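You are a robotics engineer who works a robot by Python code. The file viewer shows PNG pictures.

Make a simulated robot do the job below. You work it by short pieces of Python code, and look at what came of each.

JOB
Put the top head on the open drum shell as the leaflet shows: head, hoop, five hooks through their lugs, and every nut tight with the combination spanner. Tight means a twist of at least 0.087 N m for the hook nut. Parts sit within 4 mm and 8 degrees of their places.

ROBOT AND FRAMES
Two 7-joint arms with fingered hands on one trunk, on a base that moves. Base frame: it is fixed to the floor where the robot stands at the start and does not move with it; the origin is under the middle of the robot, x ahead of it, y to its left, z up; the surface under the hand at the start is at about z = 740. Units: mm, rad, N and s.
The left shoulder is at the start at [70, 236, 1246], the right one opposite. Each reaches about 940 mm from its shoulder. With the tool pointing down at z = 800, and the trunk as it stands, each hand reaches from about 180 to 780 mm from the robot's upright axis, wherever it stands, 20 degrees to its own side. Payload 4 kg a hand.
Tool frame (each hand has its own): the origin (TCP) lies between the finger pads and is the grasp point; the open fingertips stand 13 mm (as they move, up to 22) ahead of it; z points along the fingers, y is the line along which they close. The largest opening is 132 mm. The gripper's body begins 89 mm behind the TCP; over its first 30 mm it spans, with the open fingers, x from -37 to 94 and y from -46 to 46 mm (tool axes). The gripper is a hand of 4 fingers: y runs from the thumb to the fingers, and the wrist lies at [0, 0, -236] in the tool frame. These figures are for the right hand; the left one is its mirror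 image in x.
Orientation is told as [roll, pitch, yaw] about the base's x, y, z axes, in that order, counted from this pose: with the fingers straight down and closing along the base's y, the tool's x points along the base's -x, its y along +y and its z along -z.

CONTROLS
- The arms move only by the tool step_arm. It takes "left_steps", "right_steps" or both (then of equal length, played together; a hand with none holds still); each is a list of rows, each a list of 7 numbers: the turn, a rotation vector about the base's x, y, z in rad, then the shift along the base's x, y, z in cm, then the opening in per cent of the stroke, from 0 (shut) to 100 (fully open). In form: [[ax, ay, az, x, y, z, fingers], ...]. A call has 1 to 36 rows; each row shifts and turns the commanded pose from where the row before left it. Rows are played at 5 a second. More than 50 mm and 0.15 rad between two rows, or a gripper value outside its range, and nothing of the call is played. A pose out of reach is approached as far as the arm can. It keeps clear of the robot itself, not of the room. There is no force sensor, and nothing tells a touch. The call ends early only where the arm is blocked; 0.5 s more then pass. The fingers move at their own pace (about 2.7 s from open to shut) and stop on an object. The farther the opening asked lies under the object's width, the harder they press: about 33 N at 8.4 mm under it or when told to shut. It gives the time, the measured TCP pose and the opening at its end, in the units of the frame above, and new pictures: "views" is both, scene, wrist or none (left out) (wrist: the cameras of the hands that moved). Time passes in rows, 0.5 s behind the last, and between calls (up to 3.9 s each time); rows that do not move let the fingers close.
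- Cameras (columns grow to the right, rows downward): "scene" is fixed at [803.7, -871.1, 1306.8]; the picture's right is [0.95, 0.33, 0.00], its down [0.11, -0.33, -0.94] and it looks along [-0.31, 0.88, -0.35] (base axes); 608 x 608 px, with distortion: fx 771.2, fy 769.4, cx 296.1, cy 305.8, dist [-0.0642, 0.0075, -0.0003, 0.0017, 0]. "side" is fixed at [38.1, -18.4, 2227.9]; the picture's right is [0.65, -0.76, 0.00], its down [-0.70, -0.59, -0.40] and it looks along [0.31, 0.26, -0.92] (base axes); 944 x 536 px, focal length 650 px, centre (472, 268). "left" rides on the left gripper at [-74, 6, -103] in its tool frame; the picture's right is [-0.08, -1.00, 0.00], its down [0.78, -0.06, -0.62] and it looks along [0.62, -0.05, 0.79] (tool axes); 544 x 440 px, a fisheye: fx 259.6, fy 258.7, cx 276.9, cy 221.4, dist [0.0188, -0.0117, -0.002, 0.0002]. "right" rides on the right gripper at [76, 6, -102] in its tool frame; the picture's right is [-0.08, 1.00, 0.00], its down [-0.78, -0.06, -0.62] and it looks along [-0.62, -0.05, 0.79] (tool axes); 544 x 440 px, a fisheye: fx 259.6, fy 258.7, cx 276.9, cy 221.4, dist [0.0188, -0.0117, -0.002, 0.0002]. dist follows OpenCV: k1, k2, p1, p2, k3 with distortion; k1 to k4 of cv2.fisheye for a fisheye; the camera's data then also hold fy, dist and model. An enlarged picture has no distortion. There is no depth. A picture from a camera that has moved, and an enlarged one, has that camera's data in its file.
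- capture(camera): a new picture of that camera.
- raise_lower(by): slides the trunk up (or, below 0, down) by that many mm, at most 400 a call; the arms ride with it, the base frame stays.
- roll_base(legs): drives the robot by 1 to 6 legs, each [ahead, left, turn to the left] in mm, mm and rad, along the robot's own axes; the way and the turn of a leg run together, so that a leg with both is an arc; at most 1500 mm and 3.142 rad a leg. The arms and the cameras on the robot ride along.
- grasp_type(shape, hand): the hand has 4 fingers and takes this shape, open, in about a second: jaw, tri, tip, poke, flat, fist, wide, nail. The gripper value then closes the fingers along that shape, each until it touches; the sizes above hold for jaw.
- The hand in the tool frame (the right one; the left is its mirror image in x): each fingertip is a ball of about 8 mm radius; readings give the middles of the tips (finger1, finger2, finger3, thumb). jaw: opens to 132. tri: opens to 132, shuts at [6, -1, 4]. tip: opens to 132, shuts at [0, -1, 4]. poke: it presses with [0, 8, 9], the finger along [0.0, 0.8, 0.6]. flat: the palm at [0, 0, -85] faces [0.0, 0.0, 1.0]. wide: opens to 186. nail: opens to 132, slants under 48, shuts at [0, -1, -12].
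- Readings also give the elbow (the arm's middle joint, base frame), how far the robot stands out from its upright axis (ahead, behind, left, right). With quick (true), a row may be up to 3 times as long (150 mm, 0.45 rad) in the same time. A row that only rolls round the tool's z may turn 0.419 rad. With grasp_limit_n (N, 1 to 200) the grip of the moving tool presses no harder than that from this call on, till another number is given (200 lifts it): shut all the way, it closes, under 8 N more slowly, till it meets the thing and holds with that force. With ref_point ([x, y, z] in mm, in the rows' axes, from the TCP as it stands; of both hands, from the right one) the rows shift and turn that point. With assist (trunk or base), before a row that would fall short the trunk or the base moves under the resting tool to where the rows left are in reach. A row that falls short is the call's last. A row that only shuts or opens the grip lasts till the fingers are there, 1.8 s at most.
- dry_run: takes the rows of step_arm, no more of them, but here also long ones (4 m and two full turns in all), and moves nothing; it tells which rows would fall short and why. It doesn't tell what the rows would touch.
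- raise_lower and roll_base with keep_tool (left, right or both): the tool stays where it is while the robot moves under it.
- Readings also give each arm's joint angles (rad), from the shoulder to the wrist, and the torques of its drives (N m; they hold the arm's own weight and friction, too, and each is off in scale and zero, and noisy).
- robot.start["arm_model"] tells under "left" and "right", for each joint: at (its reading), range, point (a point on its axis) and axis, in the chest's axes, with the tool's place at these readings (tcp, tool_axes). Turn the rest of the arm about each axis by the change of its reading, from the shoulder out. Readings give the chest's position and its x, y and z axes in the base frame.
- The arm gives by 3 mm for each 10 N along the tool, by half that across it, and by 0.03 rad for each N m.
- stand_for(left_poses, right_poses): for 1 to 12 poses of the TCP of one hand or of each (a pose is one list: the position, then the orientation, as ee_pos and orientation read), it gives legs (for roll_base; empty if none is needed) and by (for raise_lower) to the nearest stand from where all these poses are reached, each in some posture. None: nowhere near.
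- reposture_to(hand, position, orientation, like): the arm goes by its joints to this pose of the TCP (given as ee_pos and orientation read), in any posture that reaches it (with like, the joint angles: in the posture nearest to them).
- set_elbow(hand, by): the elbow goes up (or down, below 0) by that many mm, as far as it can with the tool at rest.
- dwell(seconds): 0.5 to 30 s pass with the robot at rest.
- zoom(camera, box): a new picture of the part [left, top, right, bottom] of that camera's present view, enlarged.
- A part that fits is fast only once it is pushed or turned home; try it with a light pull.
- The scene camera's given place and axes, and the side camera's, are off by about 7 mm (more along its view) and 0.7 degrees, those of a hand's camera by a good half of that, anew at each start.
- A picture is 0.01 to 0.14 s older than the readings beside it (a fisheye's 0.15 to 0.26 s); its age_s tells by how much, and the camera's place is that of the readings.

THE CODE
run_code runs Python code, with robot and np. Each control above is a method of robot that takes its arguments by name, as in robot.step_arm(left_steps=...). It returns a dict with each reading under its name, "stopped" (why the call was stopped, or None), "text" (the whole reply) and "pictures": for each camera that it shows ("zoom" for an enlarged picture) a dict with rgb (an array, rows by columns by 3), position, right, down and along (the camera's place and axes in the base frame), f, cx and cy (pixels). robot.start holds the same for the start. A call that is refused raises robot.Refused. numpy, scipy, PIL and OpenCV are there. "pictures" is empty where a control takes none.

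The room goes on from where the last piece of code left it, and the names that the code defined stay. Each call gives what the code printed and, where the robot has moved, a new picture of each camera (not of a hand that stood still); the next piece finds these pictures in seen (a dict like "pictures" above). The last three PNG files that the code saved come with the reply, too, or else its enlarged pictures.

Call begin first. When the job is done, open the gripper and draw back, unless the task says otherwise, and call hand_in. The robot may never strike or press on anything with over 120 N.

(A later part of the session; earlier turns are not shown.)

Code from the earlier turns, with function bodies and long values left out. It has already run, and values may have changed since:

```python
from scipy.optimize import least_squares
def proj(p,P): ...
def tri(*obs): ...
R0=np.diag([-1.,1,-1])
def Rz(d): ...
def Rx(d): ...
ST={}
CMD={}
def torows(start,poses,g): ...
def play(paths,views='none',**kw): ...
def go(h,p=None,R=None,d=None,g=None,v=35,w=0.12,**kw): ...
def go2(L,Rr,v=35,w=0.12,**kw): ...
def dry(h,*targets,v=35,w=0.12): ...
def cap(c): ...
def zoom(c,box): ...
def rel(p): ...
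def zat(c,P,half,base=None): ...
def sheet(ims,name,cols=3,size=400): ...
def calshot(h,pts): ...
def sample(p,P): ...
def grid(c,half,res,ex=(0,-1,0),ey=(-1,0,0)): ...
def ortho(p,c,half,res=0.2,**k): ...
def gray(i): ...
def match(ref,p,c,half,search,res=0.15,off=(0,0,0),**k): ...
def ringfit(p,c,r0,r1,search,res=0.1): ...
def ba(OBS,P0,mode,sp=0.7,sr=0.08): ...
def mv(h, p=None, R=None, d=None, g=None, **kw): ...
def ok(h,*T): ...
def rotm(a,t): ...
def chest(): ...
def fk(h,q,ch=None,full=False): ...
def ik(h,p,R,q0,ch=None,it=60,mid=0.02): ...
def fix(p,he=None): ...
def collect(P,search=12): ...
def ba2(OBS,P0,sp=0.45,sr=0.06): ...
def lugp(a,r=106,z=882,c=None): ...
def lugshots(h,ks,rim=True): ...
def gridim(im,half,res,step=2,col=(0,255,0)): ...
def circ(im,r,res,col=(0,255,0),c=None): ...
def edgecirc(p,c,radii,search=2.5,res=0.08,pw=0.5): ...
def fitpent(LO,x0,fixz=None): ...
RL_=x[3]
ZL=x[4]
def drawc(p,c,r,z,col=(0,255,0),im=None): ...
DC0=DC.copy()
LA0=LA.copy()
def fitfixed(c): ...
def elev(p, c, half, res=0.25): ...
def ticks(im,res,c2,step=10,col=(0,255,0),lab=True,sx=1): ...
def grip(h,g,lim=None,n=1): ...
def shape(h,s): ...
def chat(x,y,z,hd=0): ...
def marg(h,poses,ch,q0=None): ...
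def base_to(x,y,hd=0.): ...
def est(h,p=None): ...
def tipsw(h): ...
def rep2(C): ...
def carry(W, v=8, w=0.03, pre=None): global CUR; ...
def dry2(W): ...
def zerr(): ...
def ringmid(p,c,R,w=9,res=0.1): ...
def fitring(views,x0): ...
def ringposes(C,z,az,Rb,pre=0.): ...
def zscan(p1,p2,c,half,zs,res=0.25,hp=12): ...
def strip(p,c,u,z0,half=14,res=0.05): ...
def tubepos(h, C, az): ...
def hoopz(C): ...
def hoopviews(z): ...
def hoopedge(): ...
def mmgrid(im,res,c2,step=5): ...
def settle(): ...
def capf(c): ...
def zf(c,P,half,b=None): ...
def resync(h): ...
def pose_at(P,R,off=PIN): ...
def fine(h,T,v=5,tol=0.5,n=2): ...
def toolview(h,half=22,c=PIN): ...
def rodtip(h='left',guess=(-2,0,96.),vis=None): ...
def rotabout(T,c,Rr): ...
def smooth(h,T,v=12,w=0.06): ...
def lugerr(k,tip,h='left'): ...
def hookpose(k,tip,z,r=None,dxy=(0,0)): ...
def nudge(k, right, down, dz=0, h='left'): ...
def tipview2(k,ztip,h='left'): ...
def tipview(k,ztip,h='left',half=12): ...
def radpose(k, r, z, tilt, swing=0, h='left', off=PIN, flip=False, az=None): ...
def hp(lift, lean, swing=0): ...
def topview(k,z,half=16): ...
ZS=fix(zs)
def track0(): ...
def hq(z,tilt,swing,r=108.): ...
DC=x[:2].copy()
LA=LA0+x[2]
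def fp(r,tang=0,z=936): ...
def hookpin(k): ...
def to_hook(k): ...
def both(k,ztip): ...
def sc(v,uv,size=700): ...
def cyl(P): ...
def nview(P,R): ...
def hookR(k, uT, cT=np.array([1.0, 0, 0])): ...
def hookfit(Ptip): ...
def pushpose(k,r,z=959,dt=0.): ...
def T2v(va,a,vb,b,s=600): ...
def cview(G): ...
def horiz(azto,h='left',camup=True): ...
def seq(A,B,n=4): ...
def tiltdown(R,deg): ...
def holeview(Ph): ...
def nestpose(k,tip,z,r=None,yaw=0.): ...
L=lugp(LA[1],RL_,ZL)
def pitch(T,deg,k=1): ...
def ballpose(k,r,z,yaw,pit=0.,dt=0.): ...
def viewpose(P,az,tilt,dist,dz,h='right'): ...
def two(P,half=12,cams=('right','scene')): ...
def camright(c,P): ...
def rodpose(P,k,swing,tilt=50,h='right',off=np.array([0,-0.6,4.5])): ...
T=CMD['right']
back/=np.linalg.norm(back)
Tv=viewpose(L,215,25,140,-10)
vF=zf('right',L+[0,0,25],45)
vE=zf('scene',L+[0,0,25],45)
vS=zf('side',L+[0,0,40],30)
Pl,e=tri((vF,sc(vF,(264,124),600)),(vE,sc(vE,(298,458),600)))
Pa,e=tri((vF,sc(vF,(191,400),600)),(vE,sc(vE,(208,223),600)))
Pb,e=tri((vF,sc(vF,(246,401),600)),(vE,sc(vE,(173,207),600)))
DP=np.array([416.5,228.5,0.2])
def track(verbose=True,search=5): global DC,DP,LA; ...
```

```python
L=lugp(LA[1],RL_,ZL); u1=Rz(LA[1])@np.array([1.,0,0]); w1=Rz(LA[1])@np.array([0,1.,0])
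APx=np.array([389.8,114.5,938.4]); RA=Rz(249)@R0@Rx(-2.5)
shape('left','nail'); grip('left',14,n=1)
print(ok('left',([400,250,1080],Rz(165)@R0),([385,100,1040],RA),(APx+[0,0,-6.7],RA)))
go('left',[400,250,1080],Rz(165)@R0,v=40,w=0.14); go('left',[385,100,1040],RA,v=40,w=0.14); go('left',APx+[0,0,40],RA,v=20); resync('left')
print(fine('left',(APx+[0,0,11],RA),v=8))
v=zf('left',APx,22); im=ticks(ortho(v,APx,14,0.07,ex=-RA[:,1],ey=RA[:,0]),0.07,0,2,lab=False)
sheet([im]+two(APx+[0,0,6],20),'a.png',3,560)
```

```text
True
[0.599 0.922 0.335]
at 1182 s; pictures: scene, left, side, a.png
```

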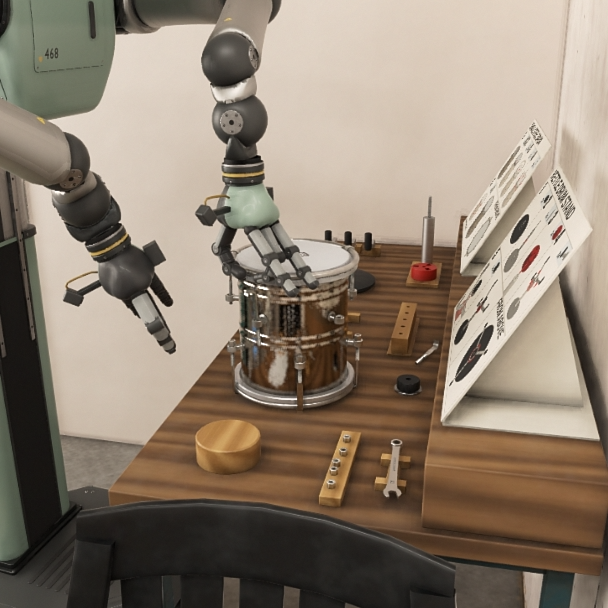

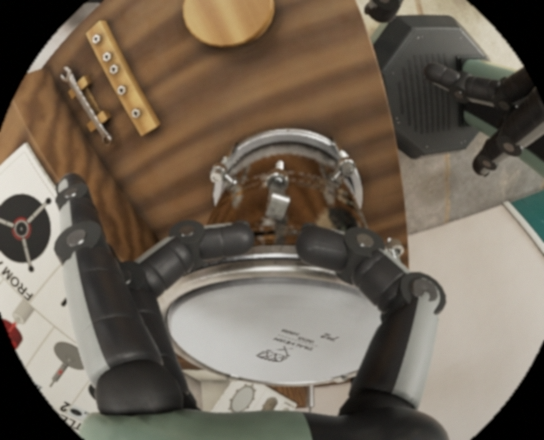

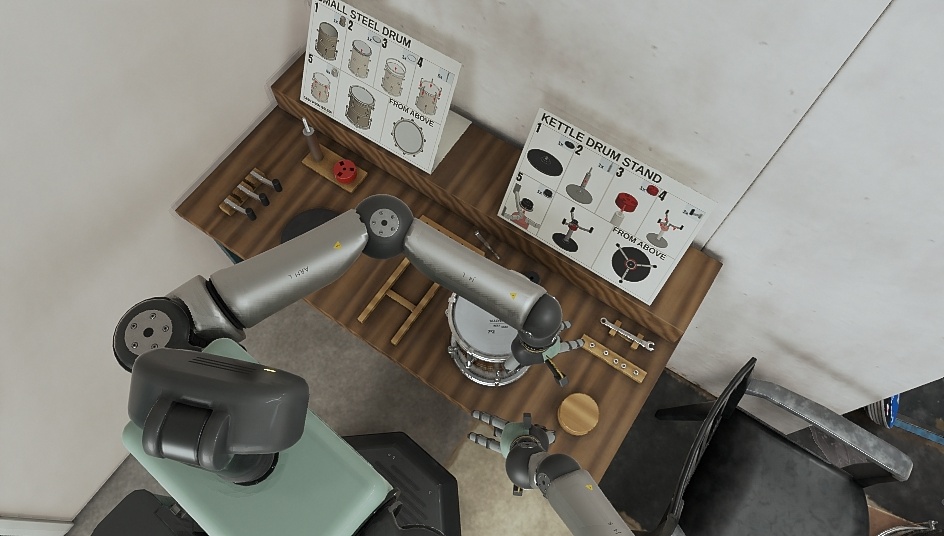

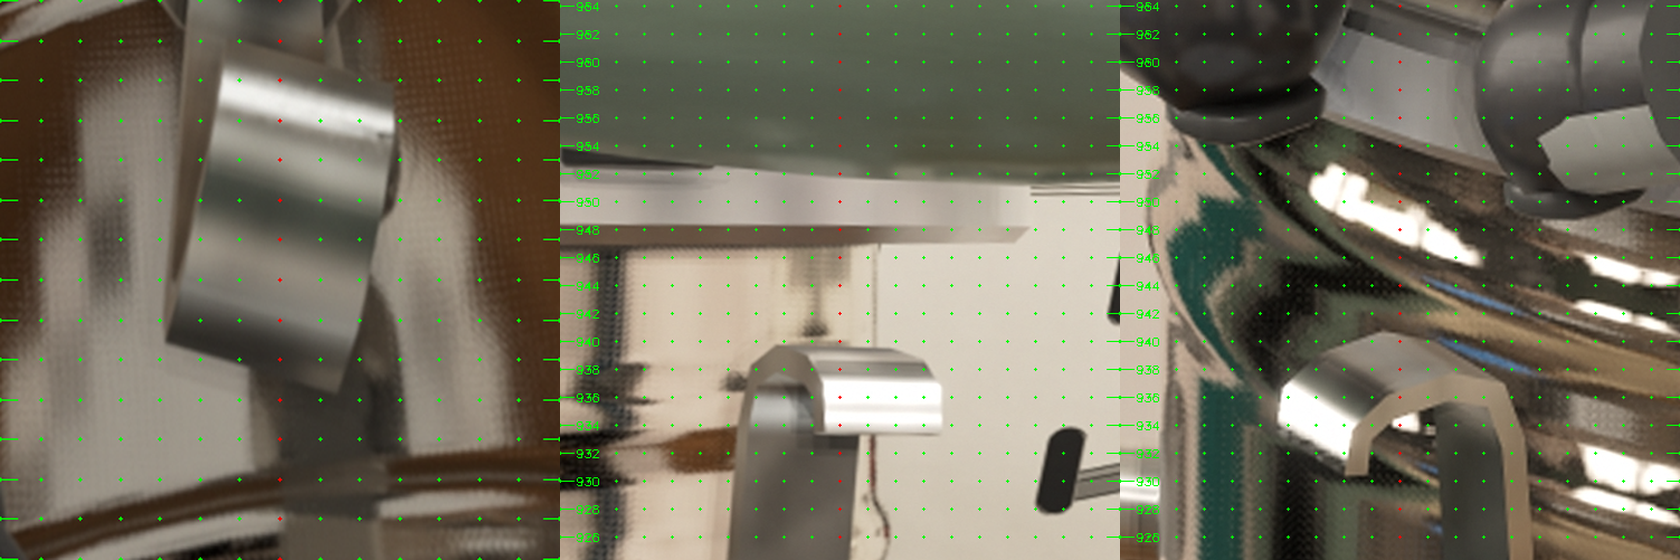

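```python
print(fine('left',(APx+[0,0,-5.9],RA),v=4))
grip('left',0,lim=4,n=3); print(ST['left_grip_width'],ST['left_fingertips'])
va=toolview('left',16,c=[0,0,-6])
def clawpose(k,ztcp,yaw,ro=6.3,dr=0.):
    # nail hold, claw toward the camera; rod on the lug's axis
    R=Rz(LA[k]+yaw)@R0@Rx(-2.5); return pose_at(lugp(LA[k],RL_+dr,ztcp),R,np.array([ro,-0.6,0]))
smooth('left',clawpose(1,940,0,dr=1.5),v=2,w=0.04); print(ST['left_grip_width'])
smooth('left',clawpose(1,971,0,dr=0.8),v=3); print(ST['left_grip_width'])
vb=toolview('left',16,c=[0,0,-6])
sheet([va,vb,zf('scene',L+[0,0,40],60),zf('right',L,20)],'a.png',4,480)
```

```text
[-0.151 -0.028 -0.465]
3.6 [[-23.1, 89.8, -2.3], [-0.2, 8.9, -11.2], [23.1, 91.0, -4.2], [0.7, -12.0, -12.1]]
2.8
2.8
at 1192 s; pictures: scene, left, side, a.png
```

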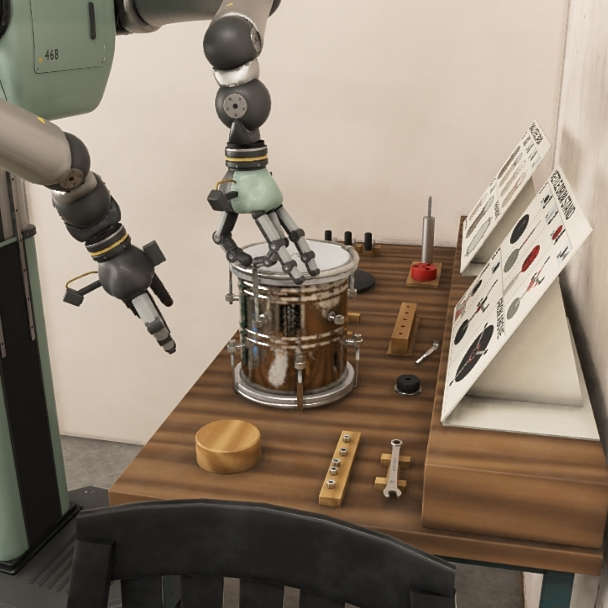

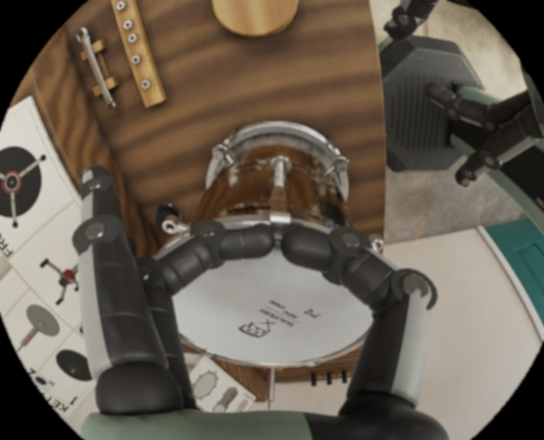

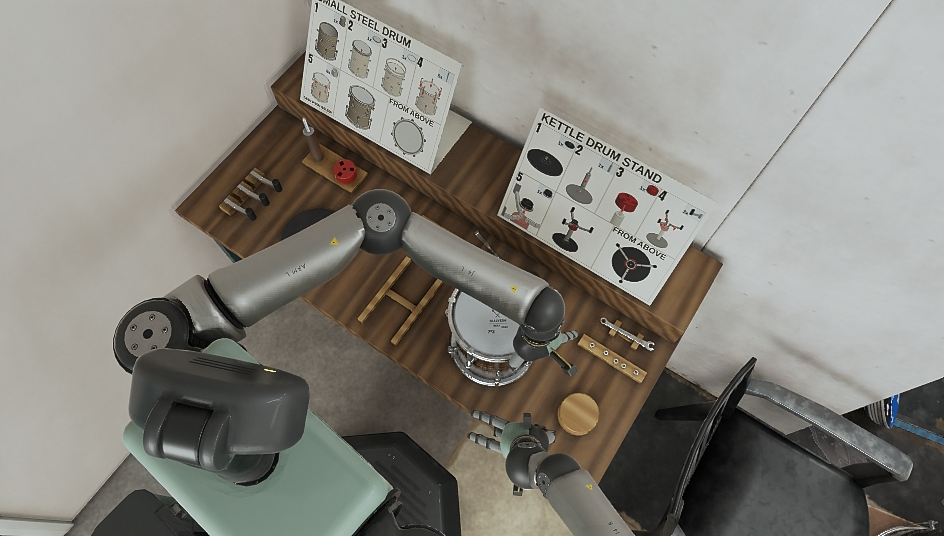

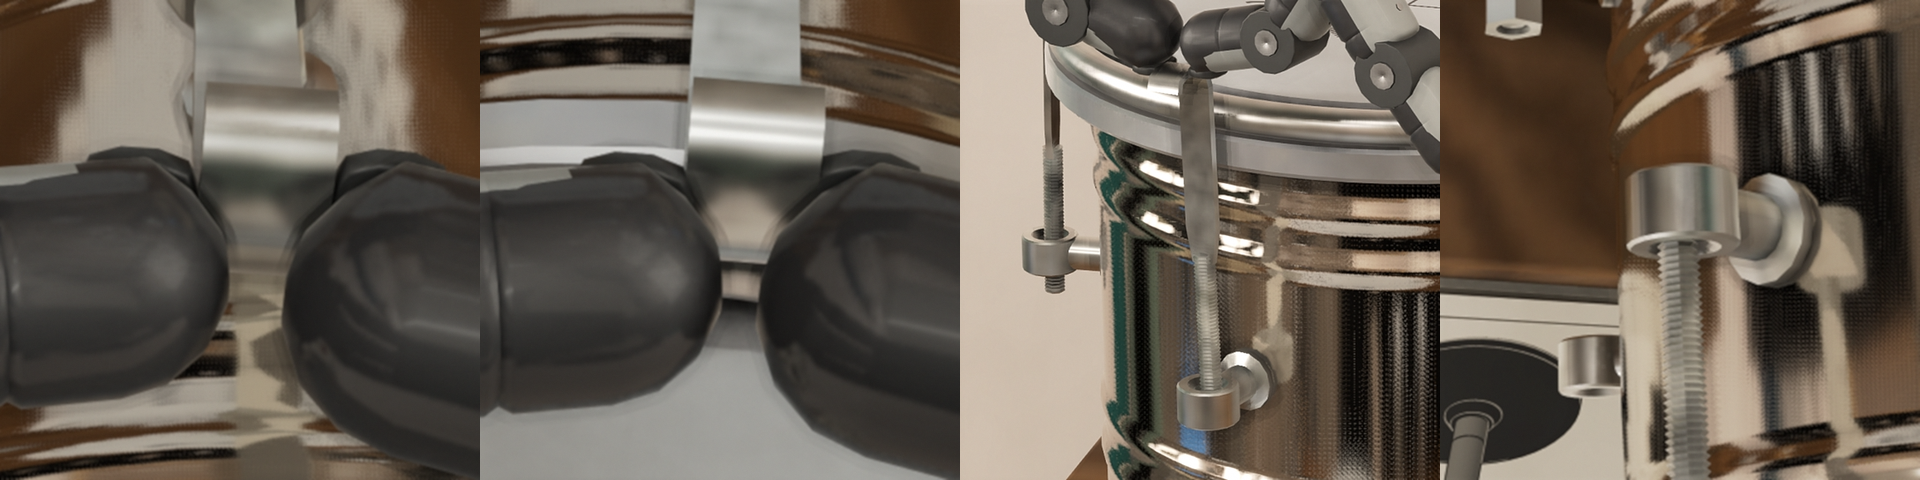

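```python
Y=np.linspace(0,-180,31)[1:]
print(ok('left',*[clawpose(1,971,y) for y in (-60,-120,-180)]))
play({'left':[clawpose(1,971,y,dr=0.8*(1+y/180)) for y in Y]}); print(ST['left_grip_width'])
va=zf('scene',L+[0,0,40],60)
if ST['left_grip_width']>1.5:
    smooth('left',clawpose(1,966,-180,dr=-2.2),v=1.5); vb=toolview('left',20,c=[0,0,-2]); print(est('left')[0][2])
    grip('left',13,n=2); go('left',d=[0,0,50],v=8)
    c1=lugp(LA[1],102,963)
    sheet([va,vb,zf('scene',c1,18),zf('right',L+[0,0,-5],18),ticks(ortho(zf('left',c1,18),lugp(LA[1],102,966),14,0.05,ex=-w1,ey=-u1),0.05,0,2,lab=False)],'a.png',3,520)
```

```text
True
0.2
at 1199 s; pictures: scene, left, side, 2453_zoom.png
```

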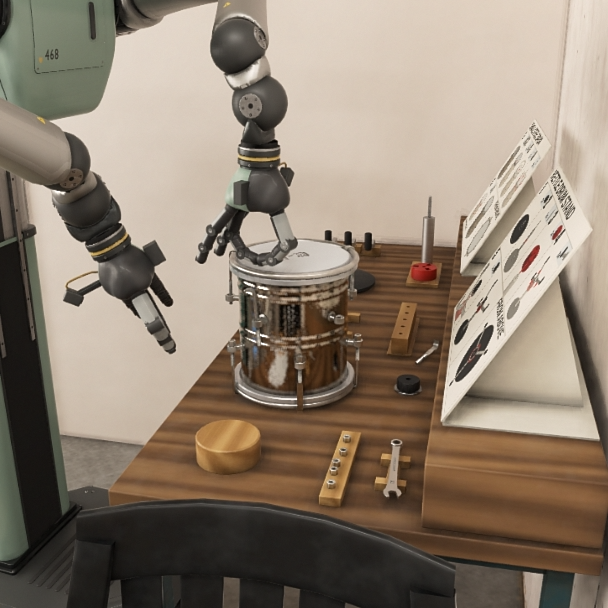

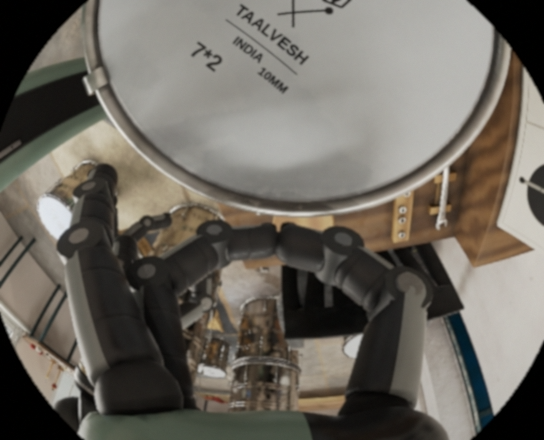

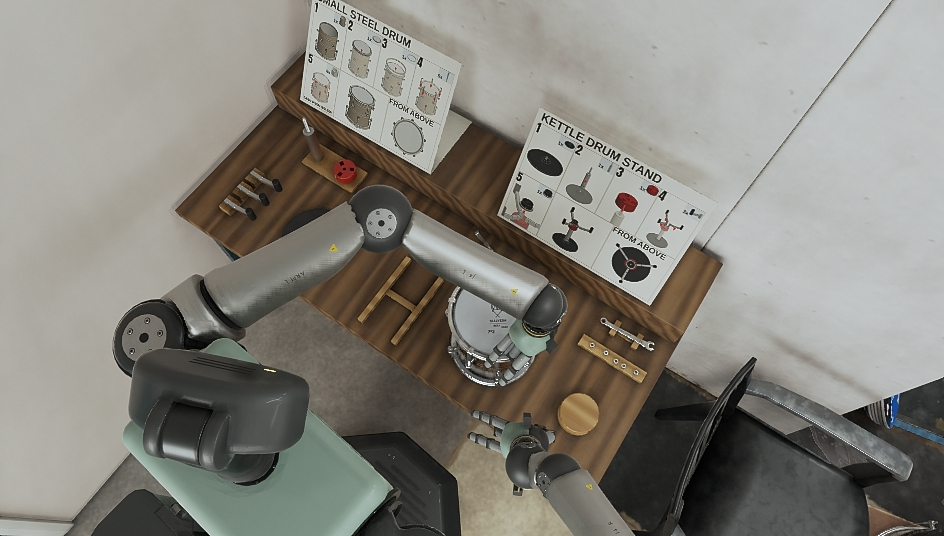

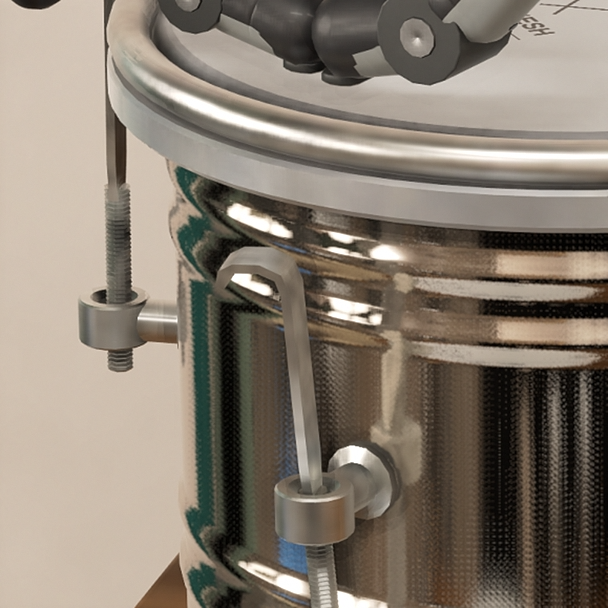

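```python
go('left',d=[0,0,70],v=20)
vE=zf('scene',L+[0,0,0],60); vF=zf('right',L+[0,0,0],60)
sheet([vE,vF],'a.png',2,750)
shape('right','poke'); print(ST['right_fingertips'])
PK=np.array(ST['right_fingertips'][1])
for az in (58,48):
    Rh=horiz(az,'right'); S=[pose_at(lugp(LA[1],160,900),Rh,PK),pose_at(lugp(LA[1],RL_,834),Rh,PK),pose_at(lugp(LA[1],RL_,874),Rh,PK)]
    print(az,ok('right',*S),round(float(marg('right',seq(CMD['right'],S[0])+S,chat(-113,250,1349),ST['right_joint angles'])),2))
```

```text
[[22.7, 9.4, -28.7], [0.1, 9.5, -30.9], [-23.0, 9.2, -29.1], [-0.4, 1.0, 5.1]]
58 True 0.53
48 True 0.52
at 1202 s; pictures: scene, right, left, side, a.png
```

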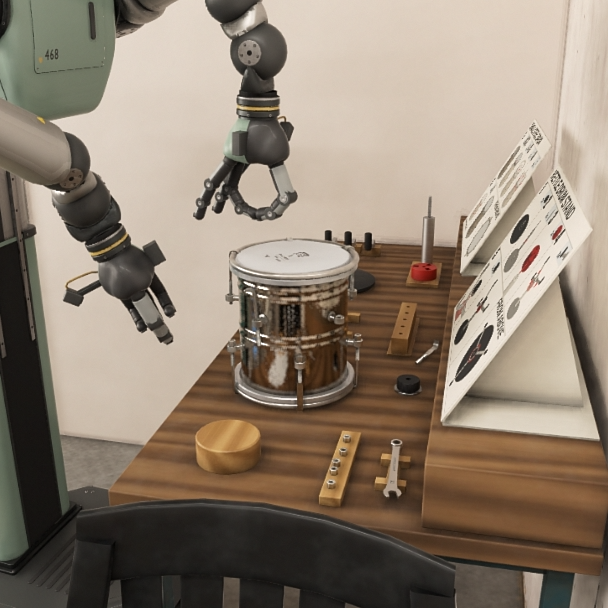

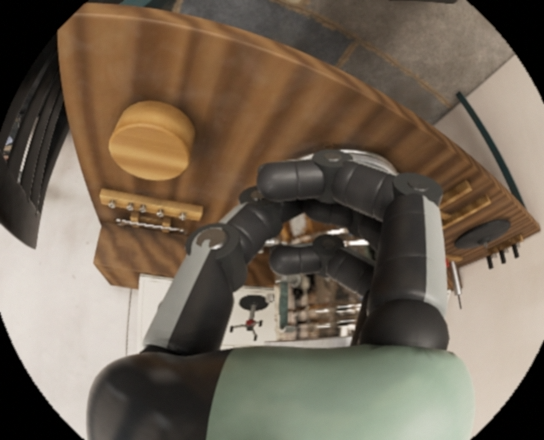

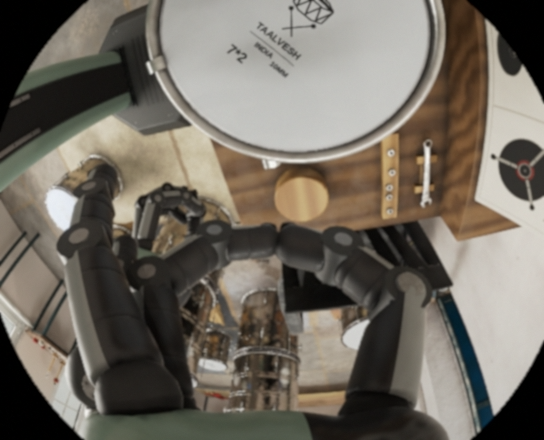

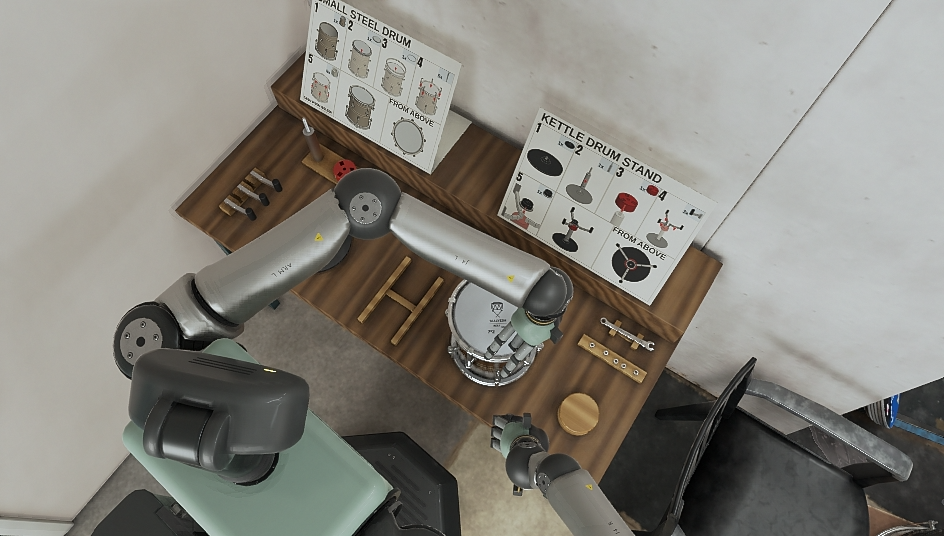

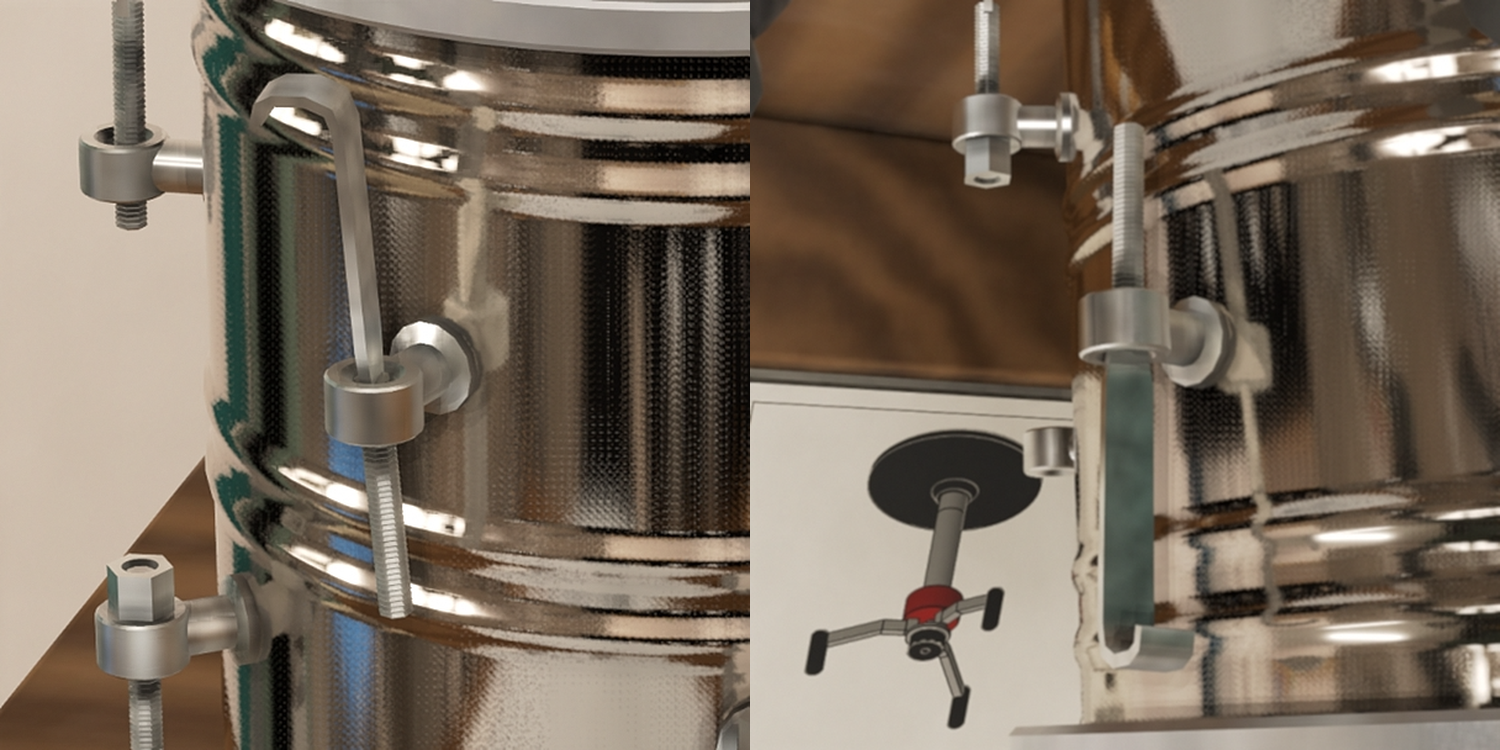

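```python
Ptip,e=tri((vF,sc(vF,(378,127),750)),(vE,sc(vE,(395,612),750))); print('tip',Ptip,e,Ptip-L)
PK=np.array([-0.2,0.8,5.0]); Rh=horiz(58,'right')
mv('right',*pose_at(lugp(LA[1]-8,175,900),Rh,PK),v=25); go('right',*pose_at(lugp(LA[1]-5,140,Ptip[2]-12),Rh,PK),v=15); resync('right')
print(fine('right',pose_at(Ptip+[0,0,-12],Rh,PK),v=6))
sheet([zf('scene',Ptip,40),zf('right',Ptip,25)],'a.png',2,600)
```

```text
tip [395.849 128.867 846.934] [0.4, 0.4] [  1.006   4.461 -42.197]
[-0.338 -0.224 -1.166]
at 1213 s; pictures: scene, right, side, a.png
```

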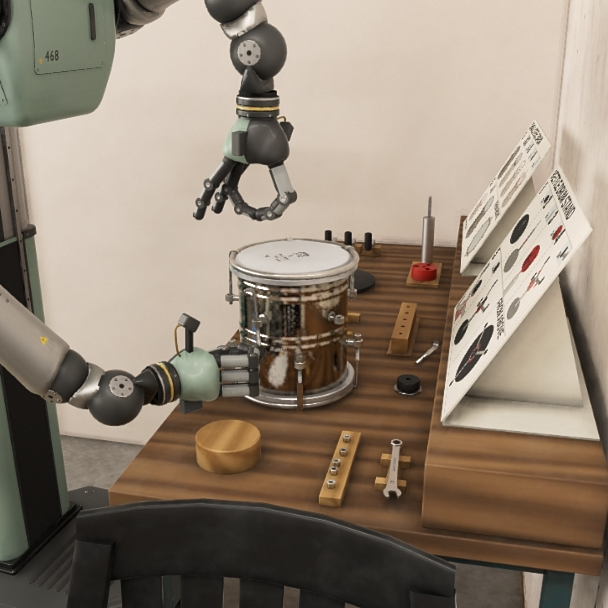

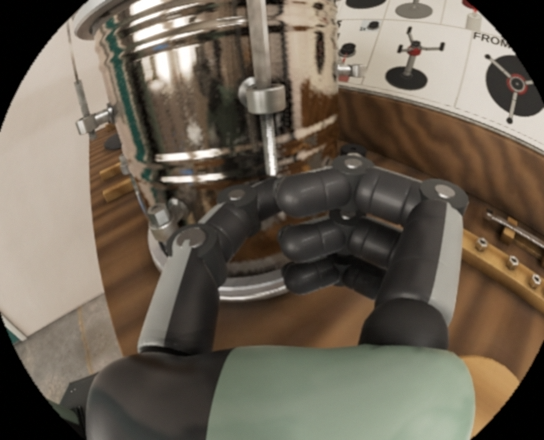

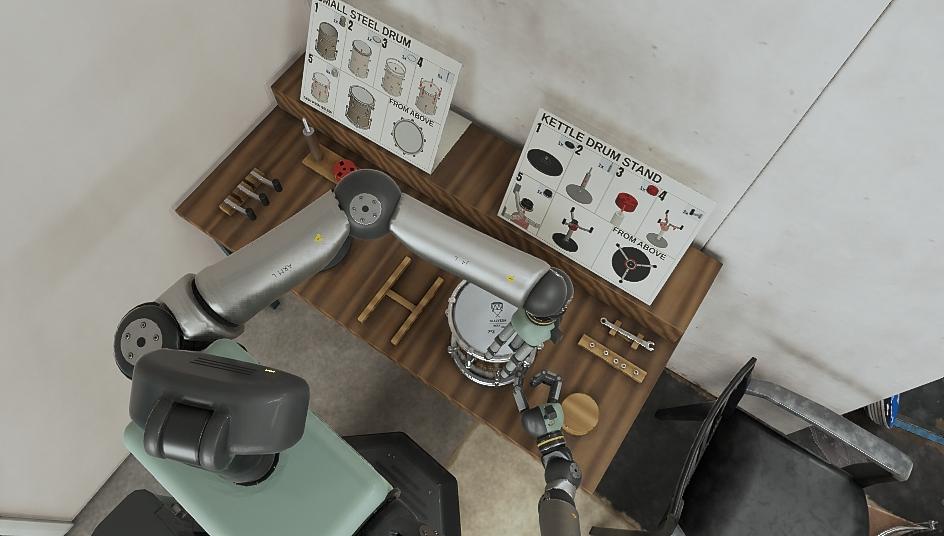

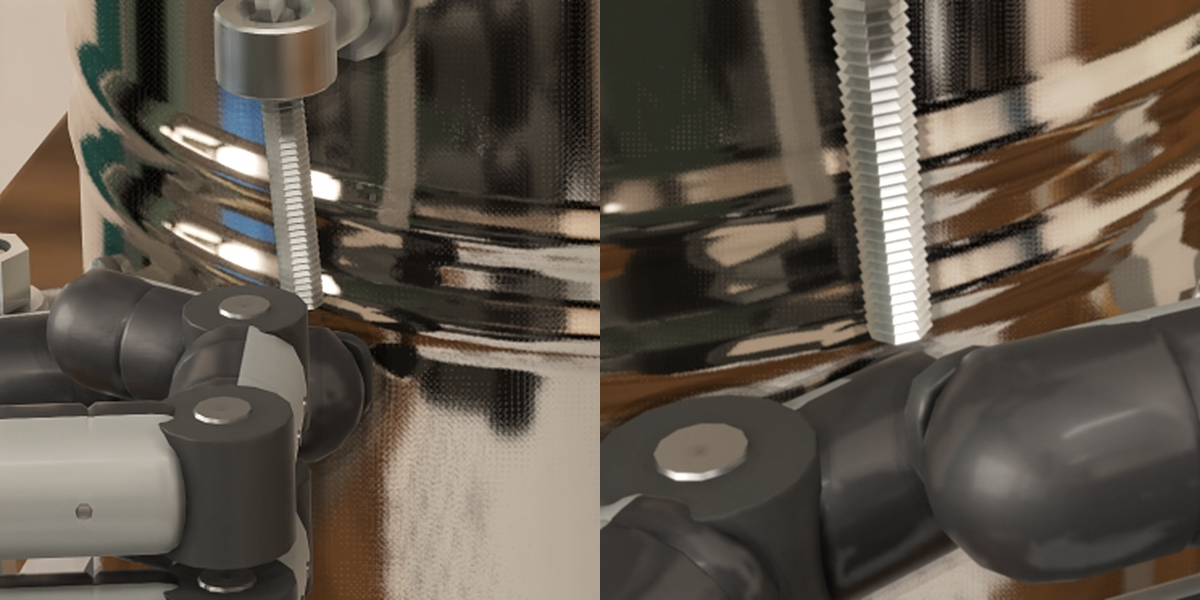

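```python
smooth('right',pose_at(Ptip+[0,0,-9.3],Rh,PK),v=1.5)
smooth('right',pose_at(lugp(LA[1],RL_-0.3,869.5),Rh,PK),v=2.5); settle(); t,R=est('right'); print(t+R@PK-L)
c1=lugp(LA[1],110,968)
vE=zf('scene',c1,25); vL=zf('left',c1,25)
sheet([zf('scene',L+[0,0,35],70),zf('right',L,25),vE,vL],'a.png',2,600)
```

```text
[ -0.047  -0.035 -20.977]
at 1219 s; pictures: scene, right, side, a.png
```

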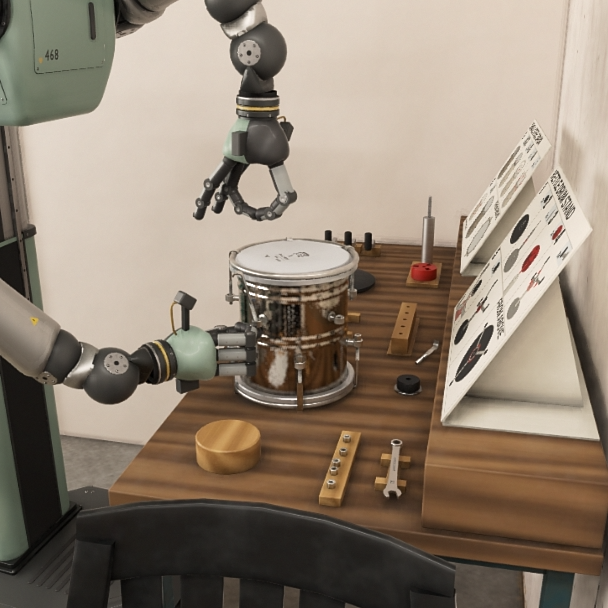

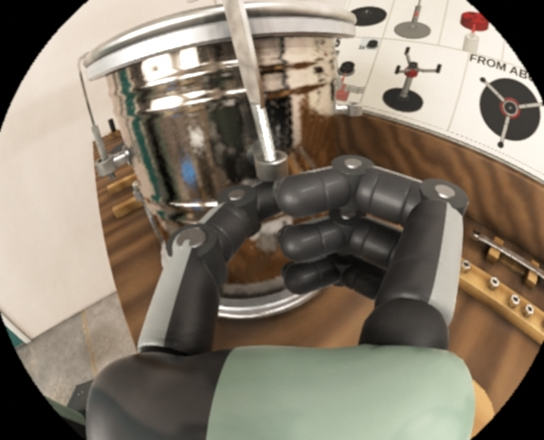

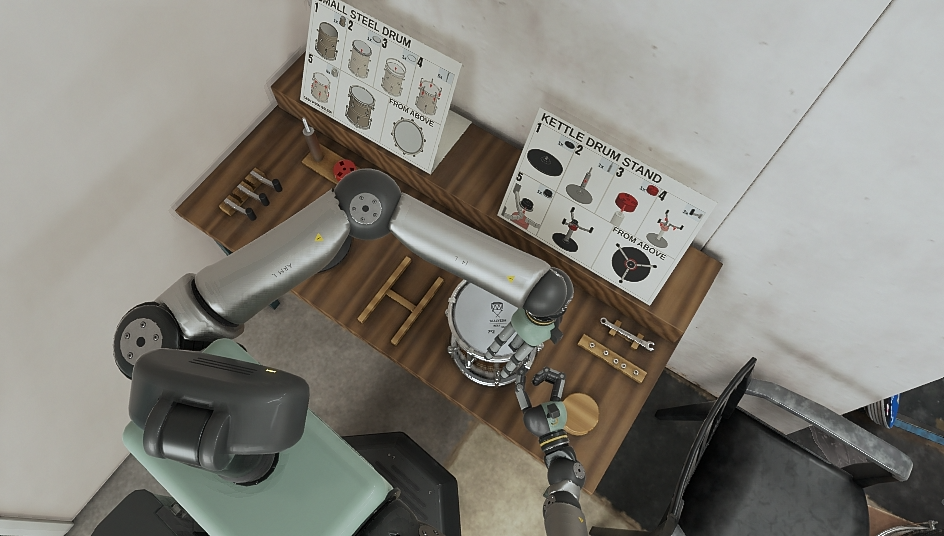

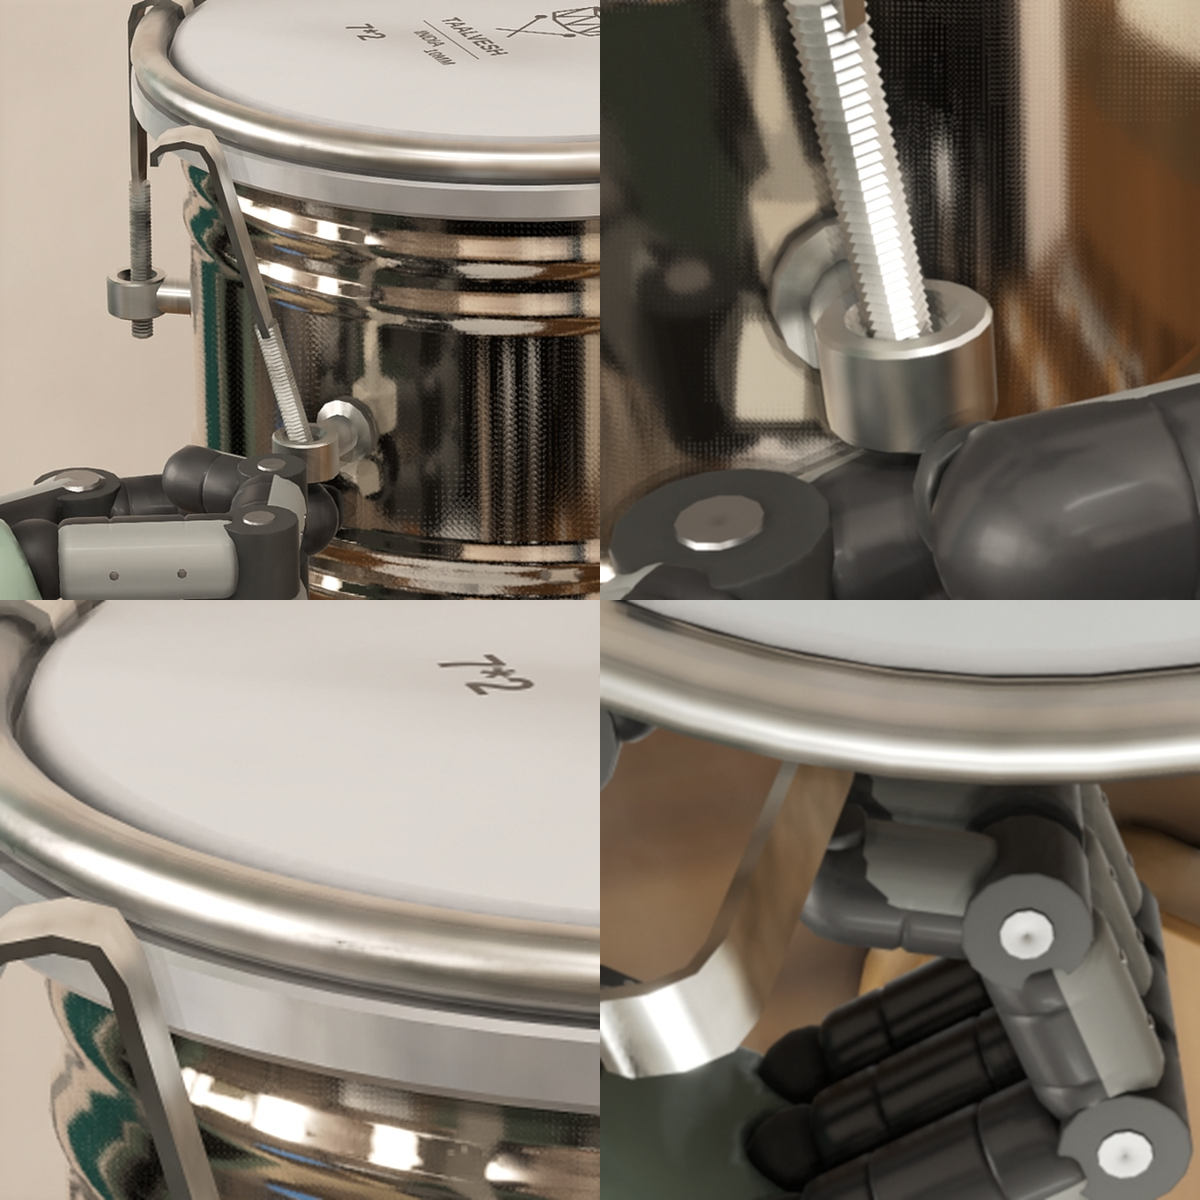

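```python
go('right',d=[0,0,1.5],v=1)
grip('left',14,n=1)
go('left',[375,100,1045],Rz(145)@R0,v=20,w=0.14); go('left',[372,100,1000],Rz(210)@R0,v=15,w=0.14)
c1=np.array([370,100,962.])
vE=zf('scene',c1,22); vL=zf('left',c1,22)
sheet([vE,vL],'a.png',2,700)
```

```text
at 1227 s; pictures: scene, left, side, a.png
```

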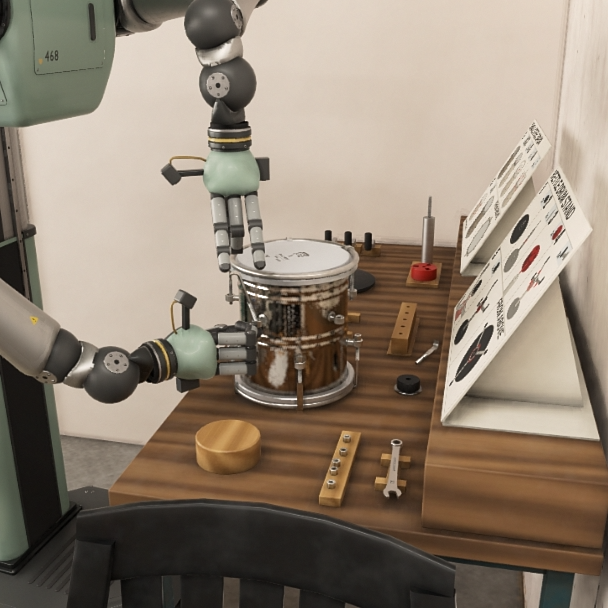

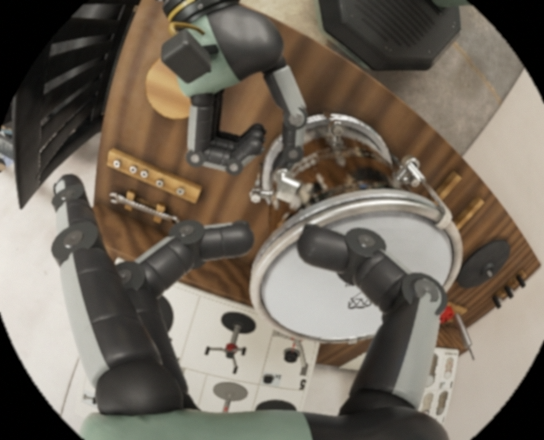

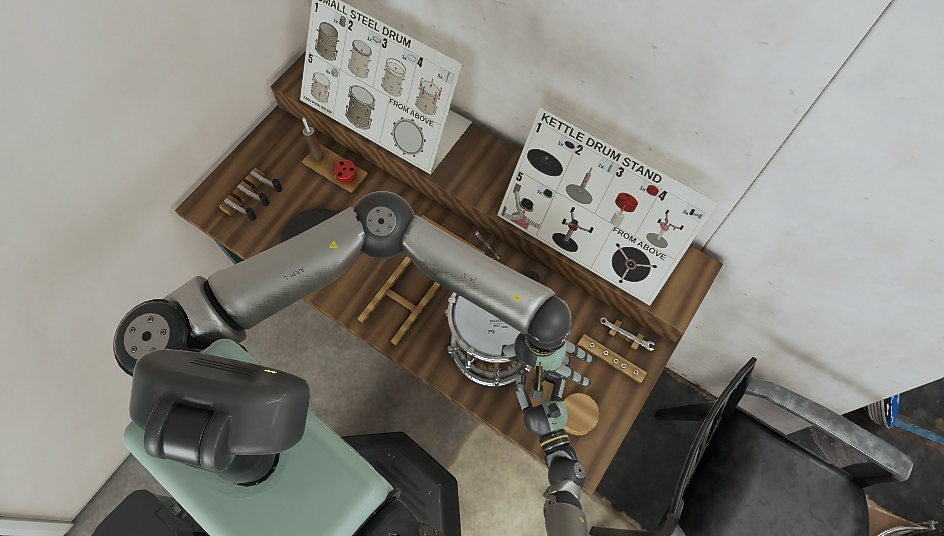

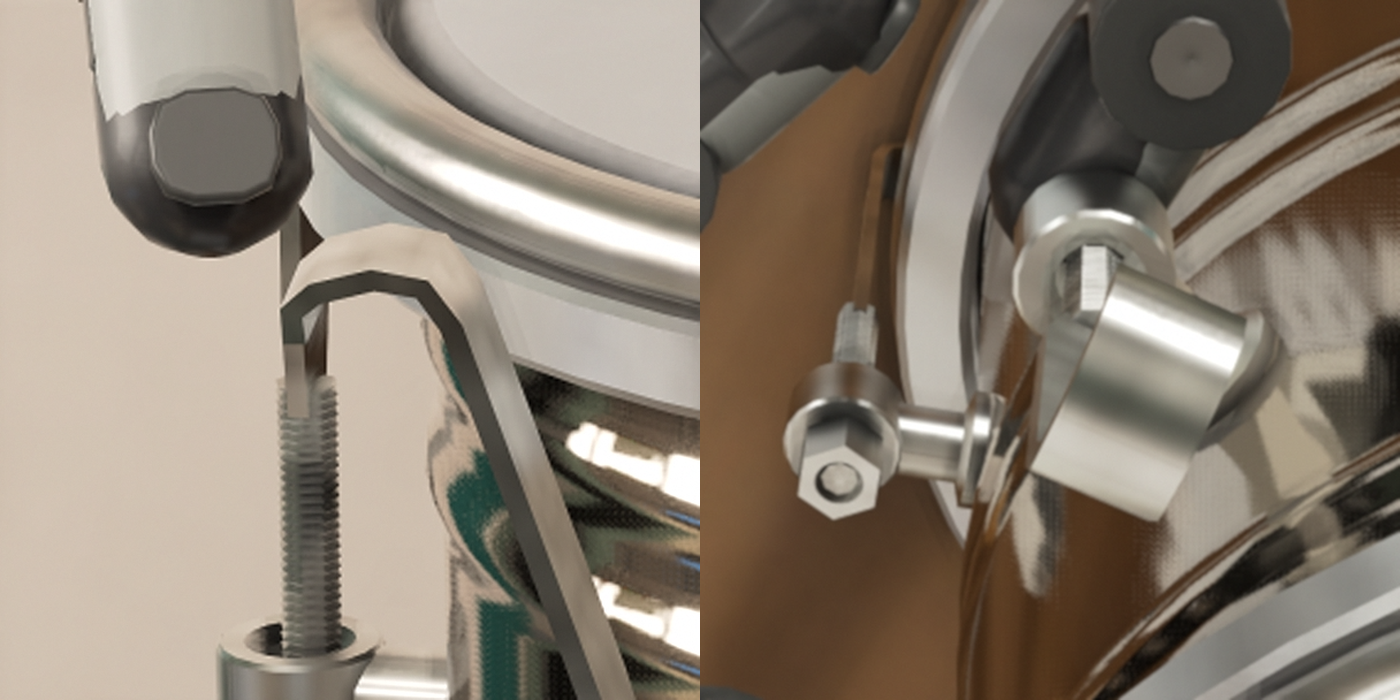

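```python
Pa,e=tri((vL,sc(vL,(421,263))),(vE,sc(vE,(283,343)))); print(Pa,e,cyl(Pa))
Lc=lugp(LA[1],RL_,884.7)
def hookframe(x):
    u=np.array([x[0],x[1],1.]); u/=np.linalg.norm(u); c=Rz(x[2])@np.array([1.,0,0]); c-=u*(c@u); c/=np.linalg.norm(c); return u,c,np.cross(u,c),Lc-u*x[3]
def res(x):
    u,c,w,tp=hookframe(x); H=lambda s,a,b: tp+u*s+c*a+w*b
    r=[*(proj(vL,H(88.3,13.8,4.5))[0]-sc(vL,(421,263))),*(proj(vL,H(88.3,13.8,-4.5))[0]-sc(vL,(548,319))),*(proj(vE,H(88.3,13.8,4.5))[0]-sc(vE,(283,343))),
       *(proj(vE,H(94.5,4.2,4.5))[0]-sc(vE,(425,281)))*0.3,*(proj(vE,H(94.5,9,4.5))[0]-sc(vE,(375,271)))*0.3]
    return r
s=least_squares(res,[-0.25,-0.15,190,6]); print(s.x,np.round(s.fun,1)); u,c,w,tp=hookframe(s.x)
APx=tp+u*94.5+c*6.5; print('u',u,np.degrees(np.arccos(u[2])),'c',c,'w',w,'tip',tp,'apex',APx,cyl(APx))
```

```text
[362.862 100.744 960.824] [0.58, 0.58] [138.878 247.37  960.824]
[ -0.251  -0.197 197.235   4.302] [ -2.1   9.4   1.9   1.1   0.1   8.1 -15.1  -6.2 -16.3   0.3]
u [-0.239 -0.187  0.953] 17.68383757644654 c [-0.925 -0.254 -0.282] w [ 0.294 -0.949 -0.113] tip [395.871 125.213 880.602] apex [367.267 105.853 968.803] [132.484 248.278 968.803]
at 1227 s; pictures: none, as the robot has not moved
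```

```python
RA=np.c_[-c,w,-u]@Rx(-3); CO=np.array([0,-0.6,-6.7]); APx=APx+[0,0,-0.4]
T=pose_at(APx,RA,CO); print(ok('left',(T[0]+u*20,RA),T))
go('left',T[0]+u*22,RA,v=8,w=0.08); resync('left'); print(fine('left',(T[0]+u*12,RA),v=5))
v=zf('left',APx,22); im=ticks(ortho(v,APx,14,0.07,ex=-RA[:,1],ey=RA[:,0]),0.07,0,2,lab=False)
print(fine('left',T,v=3)); va=toolview('left',16,c=[0,0,-6])
sheet([im,va,zf('scene',APx,25)],'a.png',3,520)
```

```text
True
[-0.021 -0.296 -0.177]
[-1.158 -0.305 -1.034]
at 1233 s; pictures: scene, left, side, a.png
```

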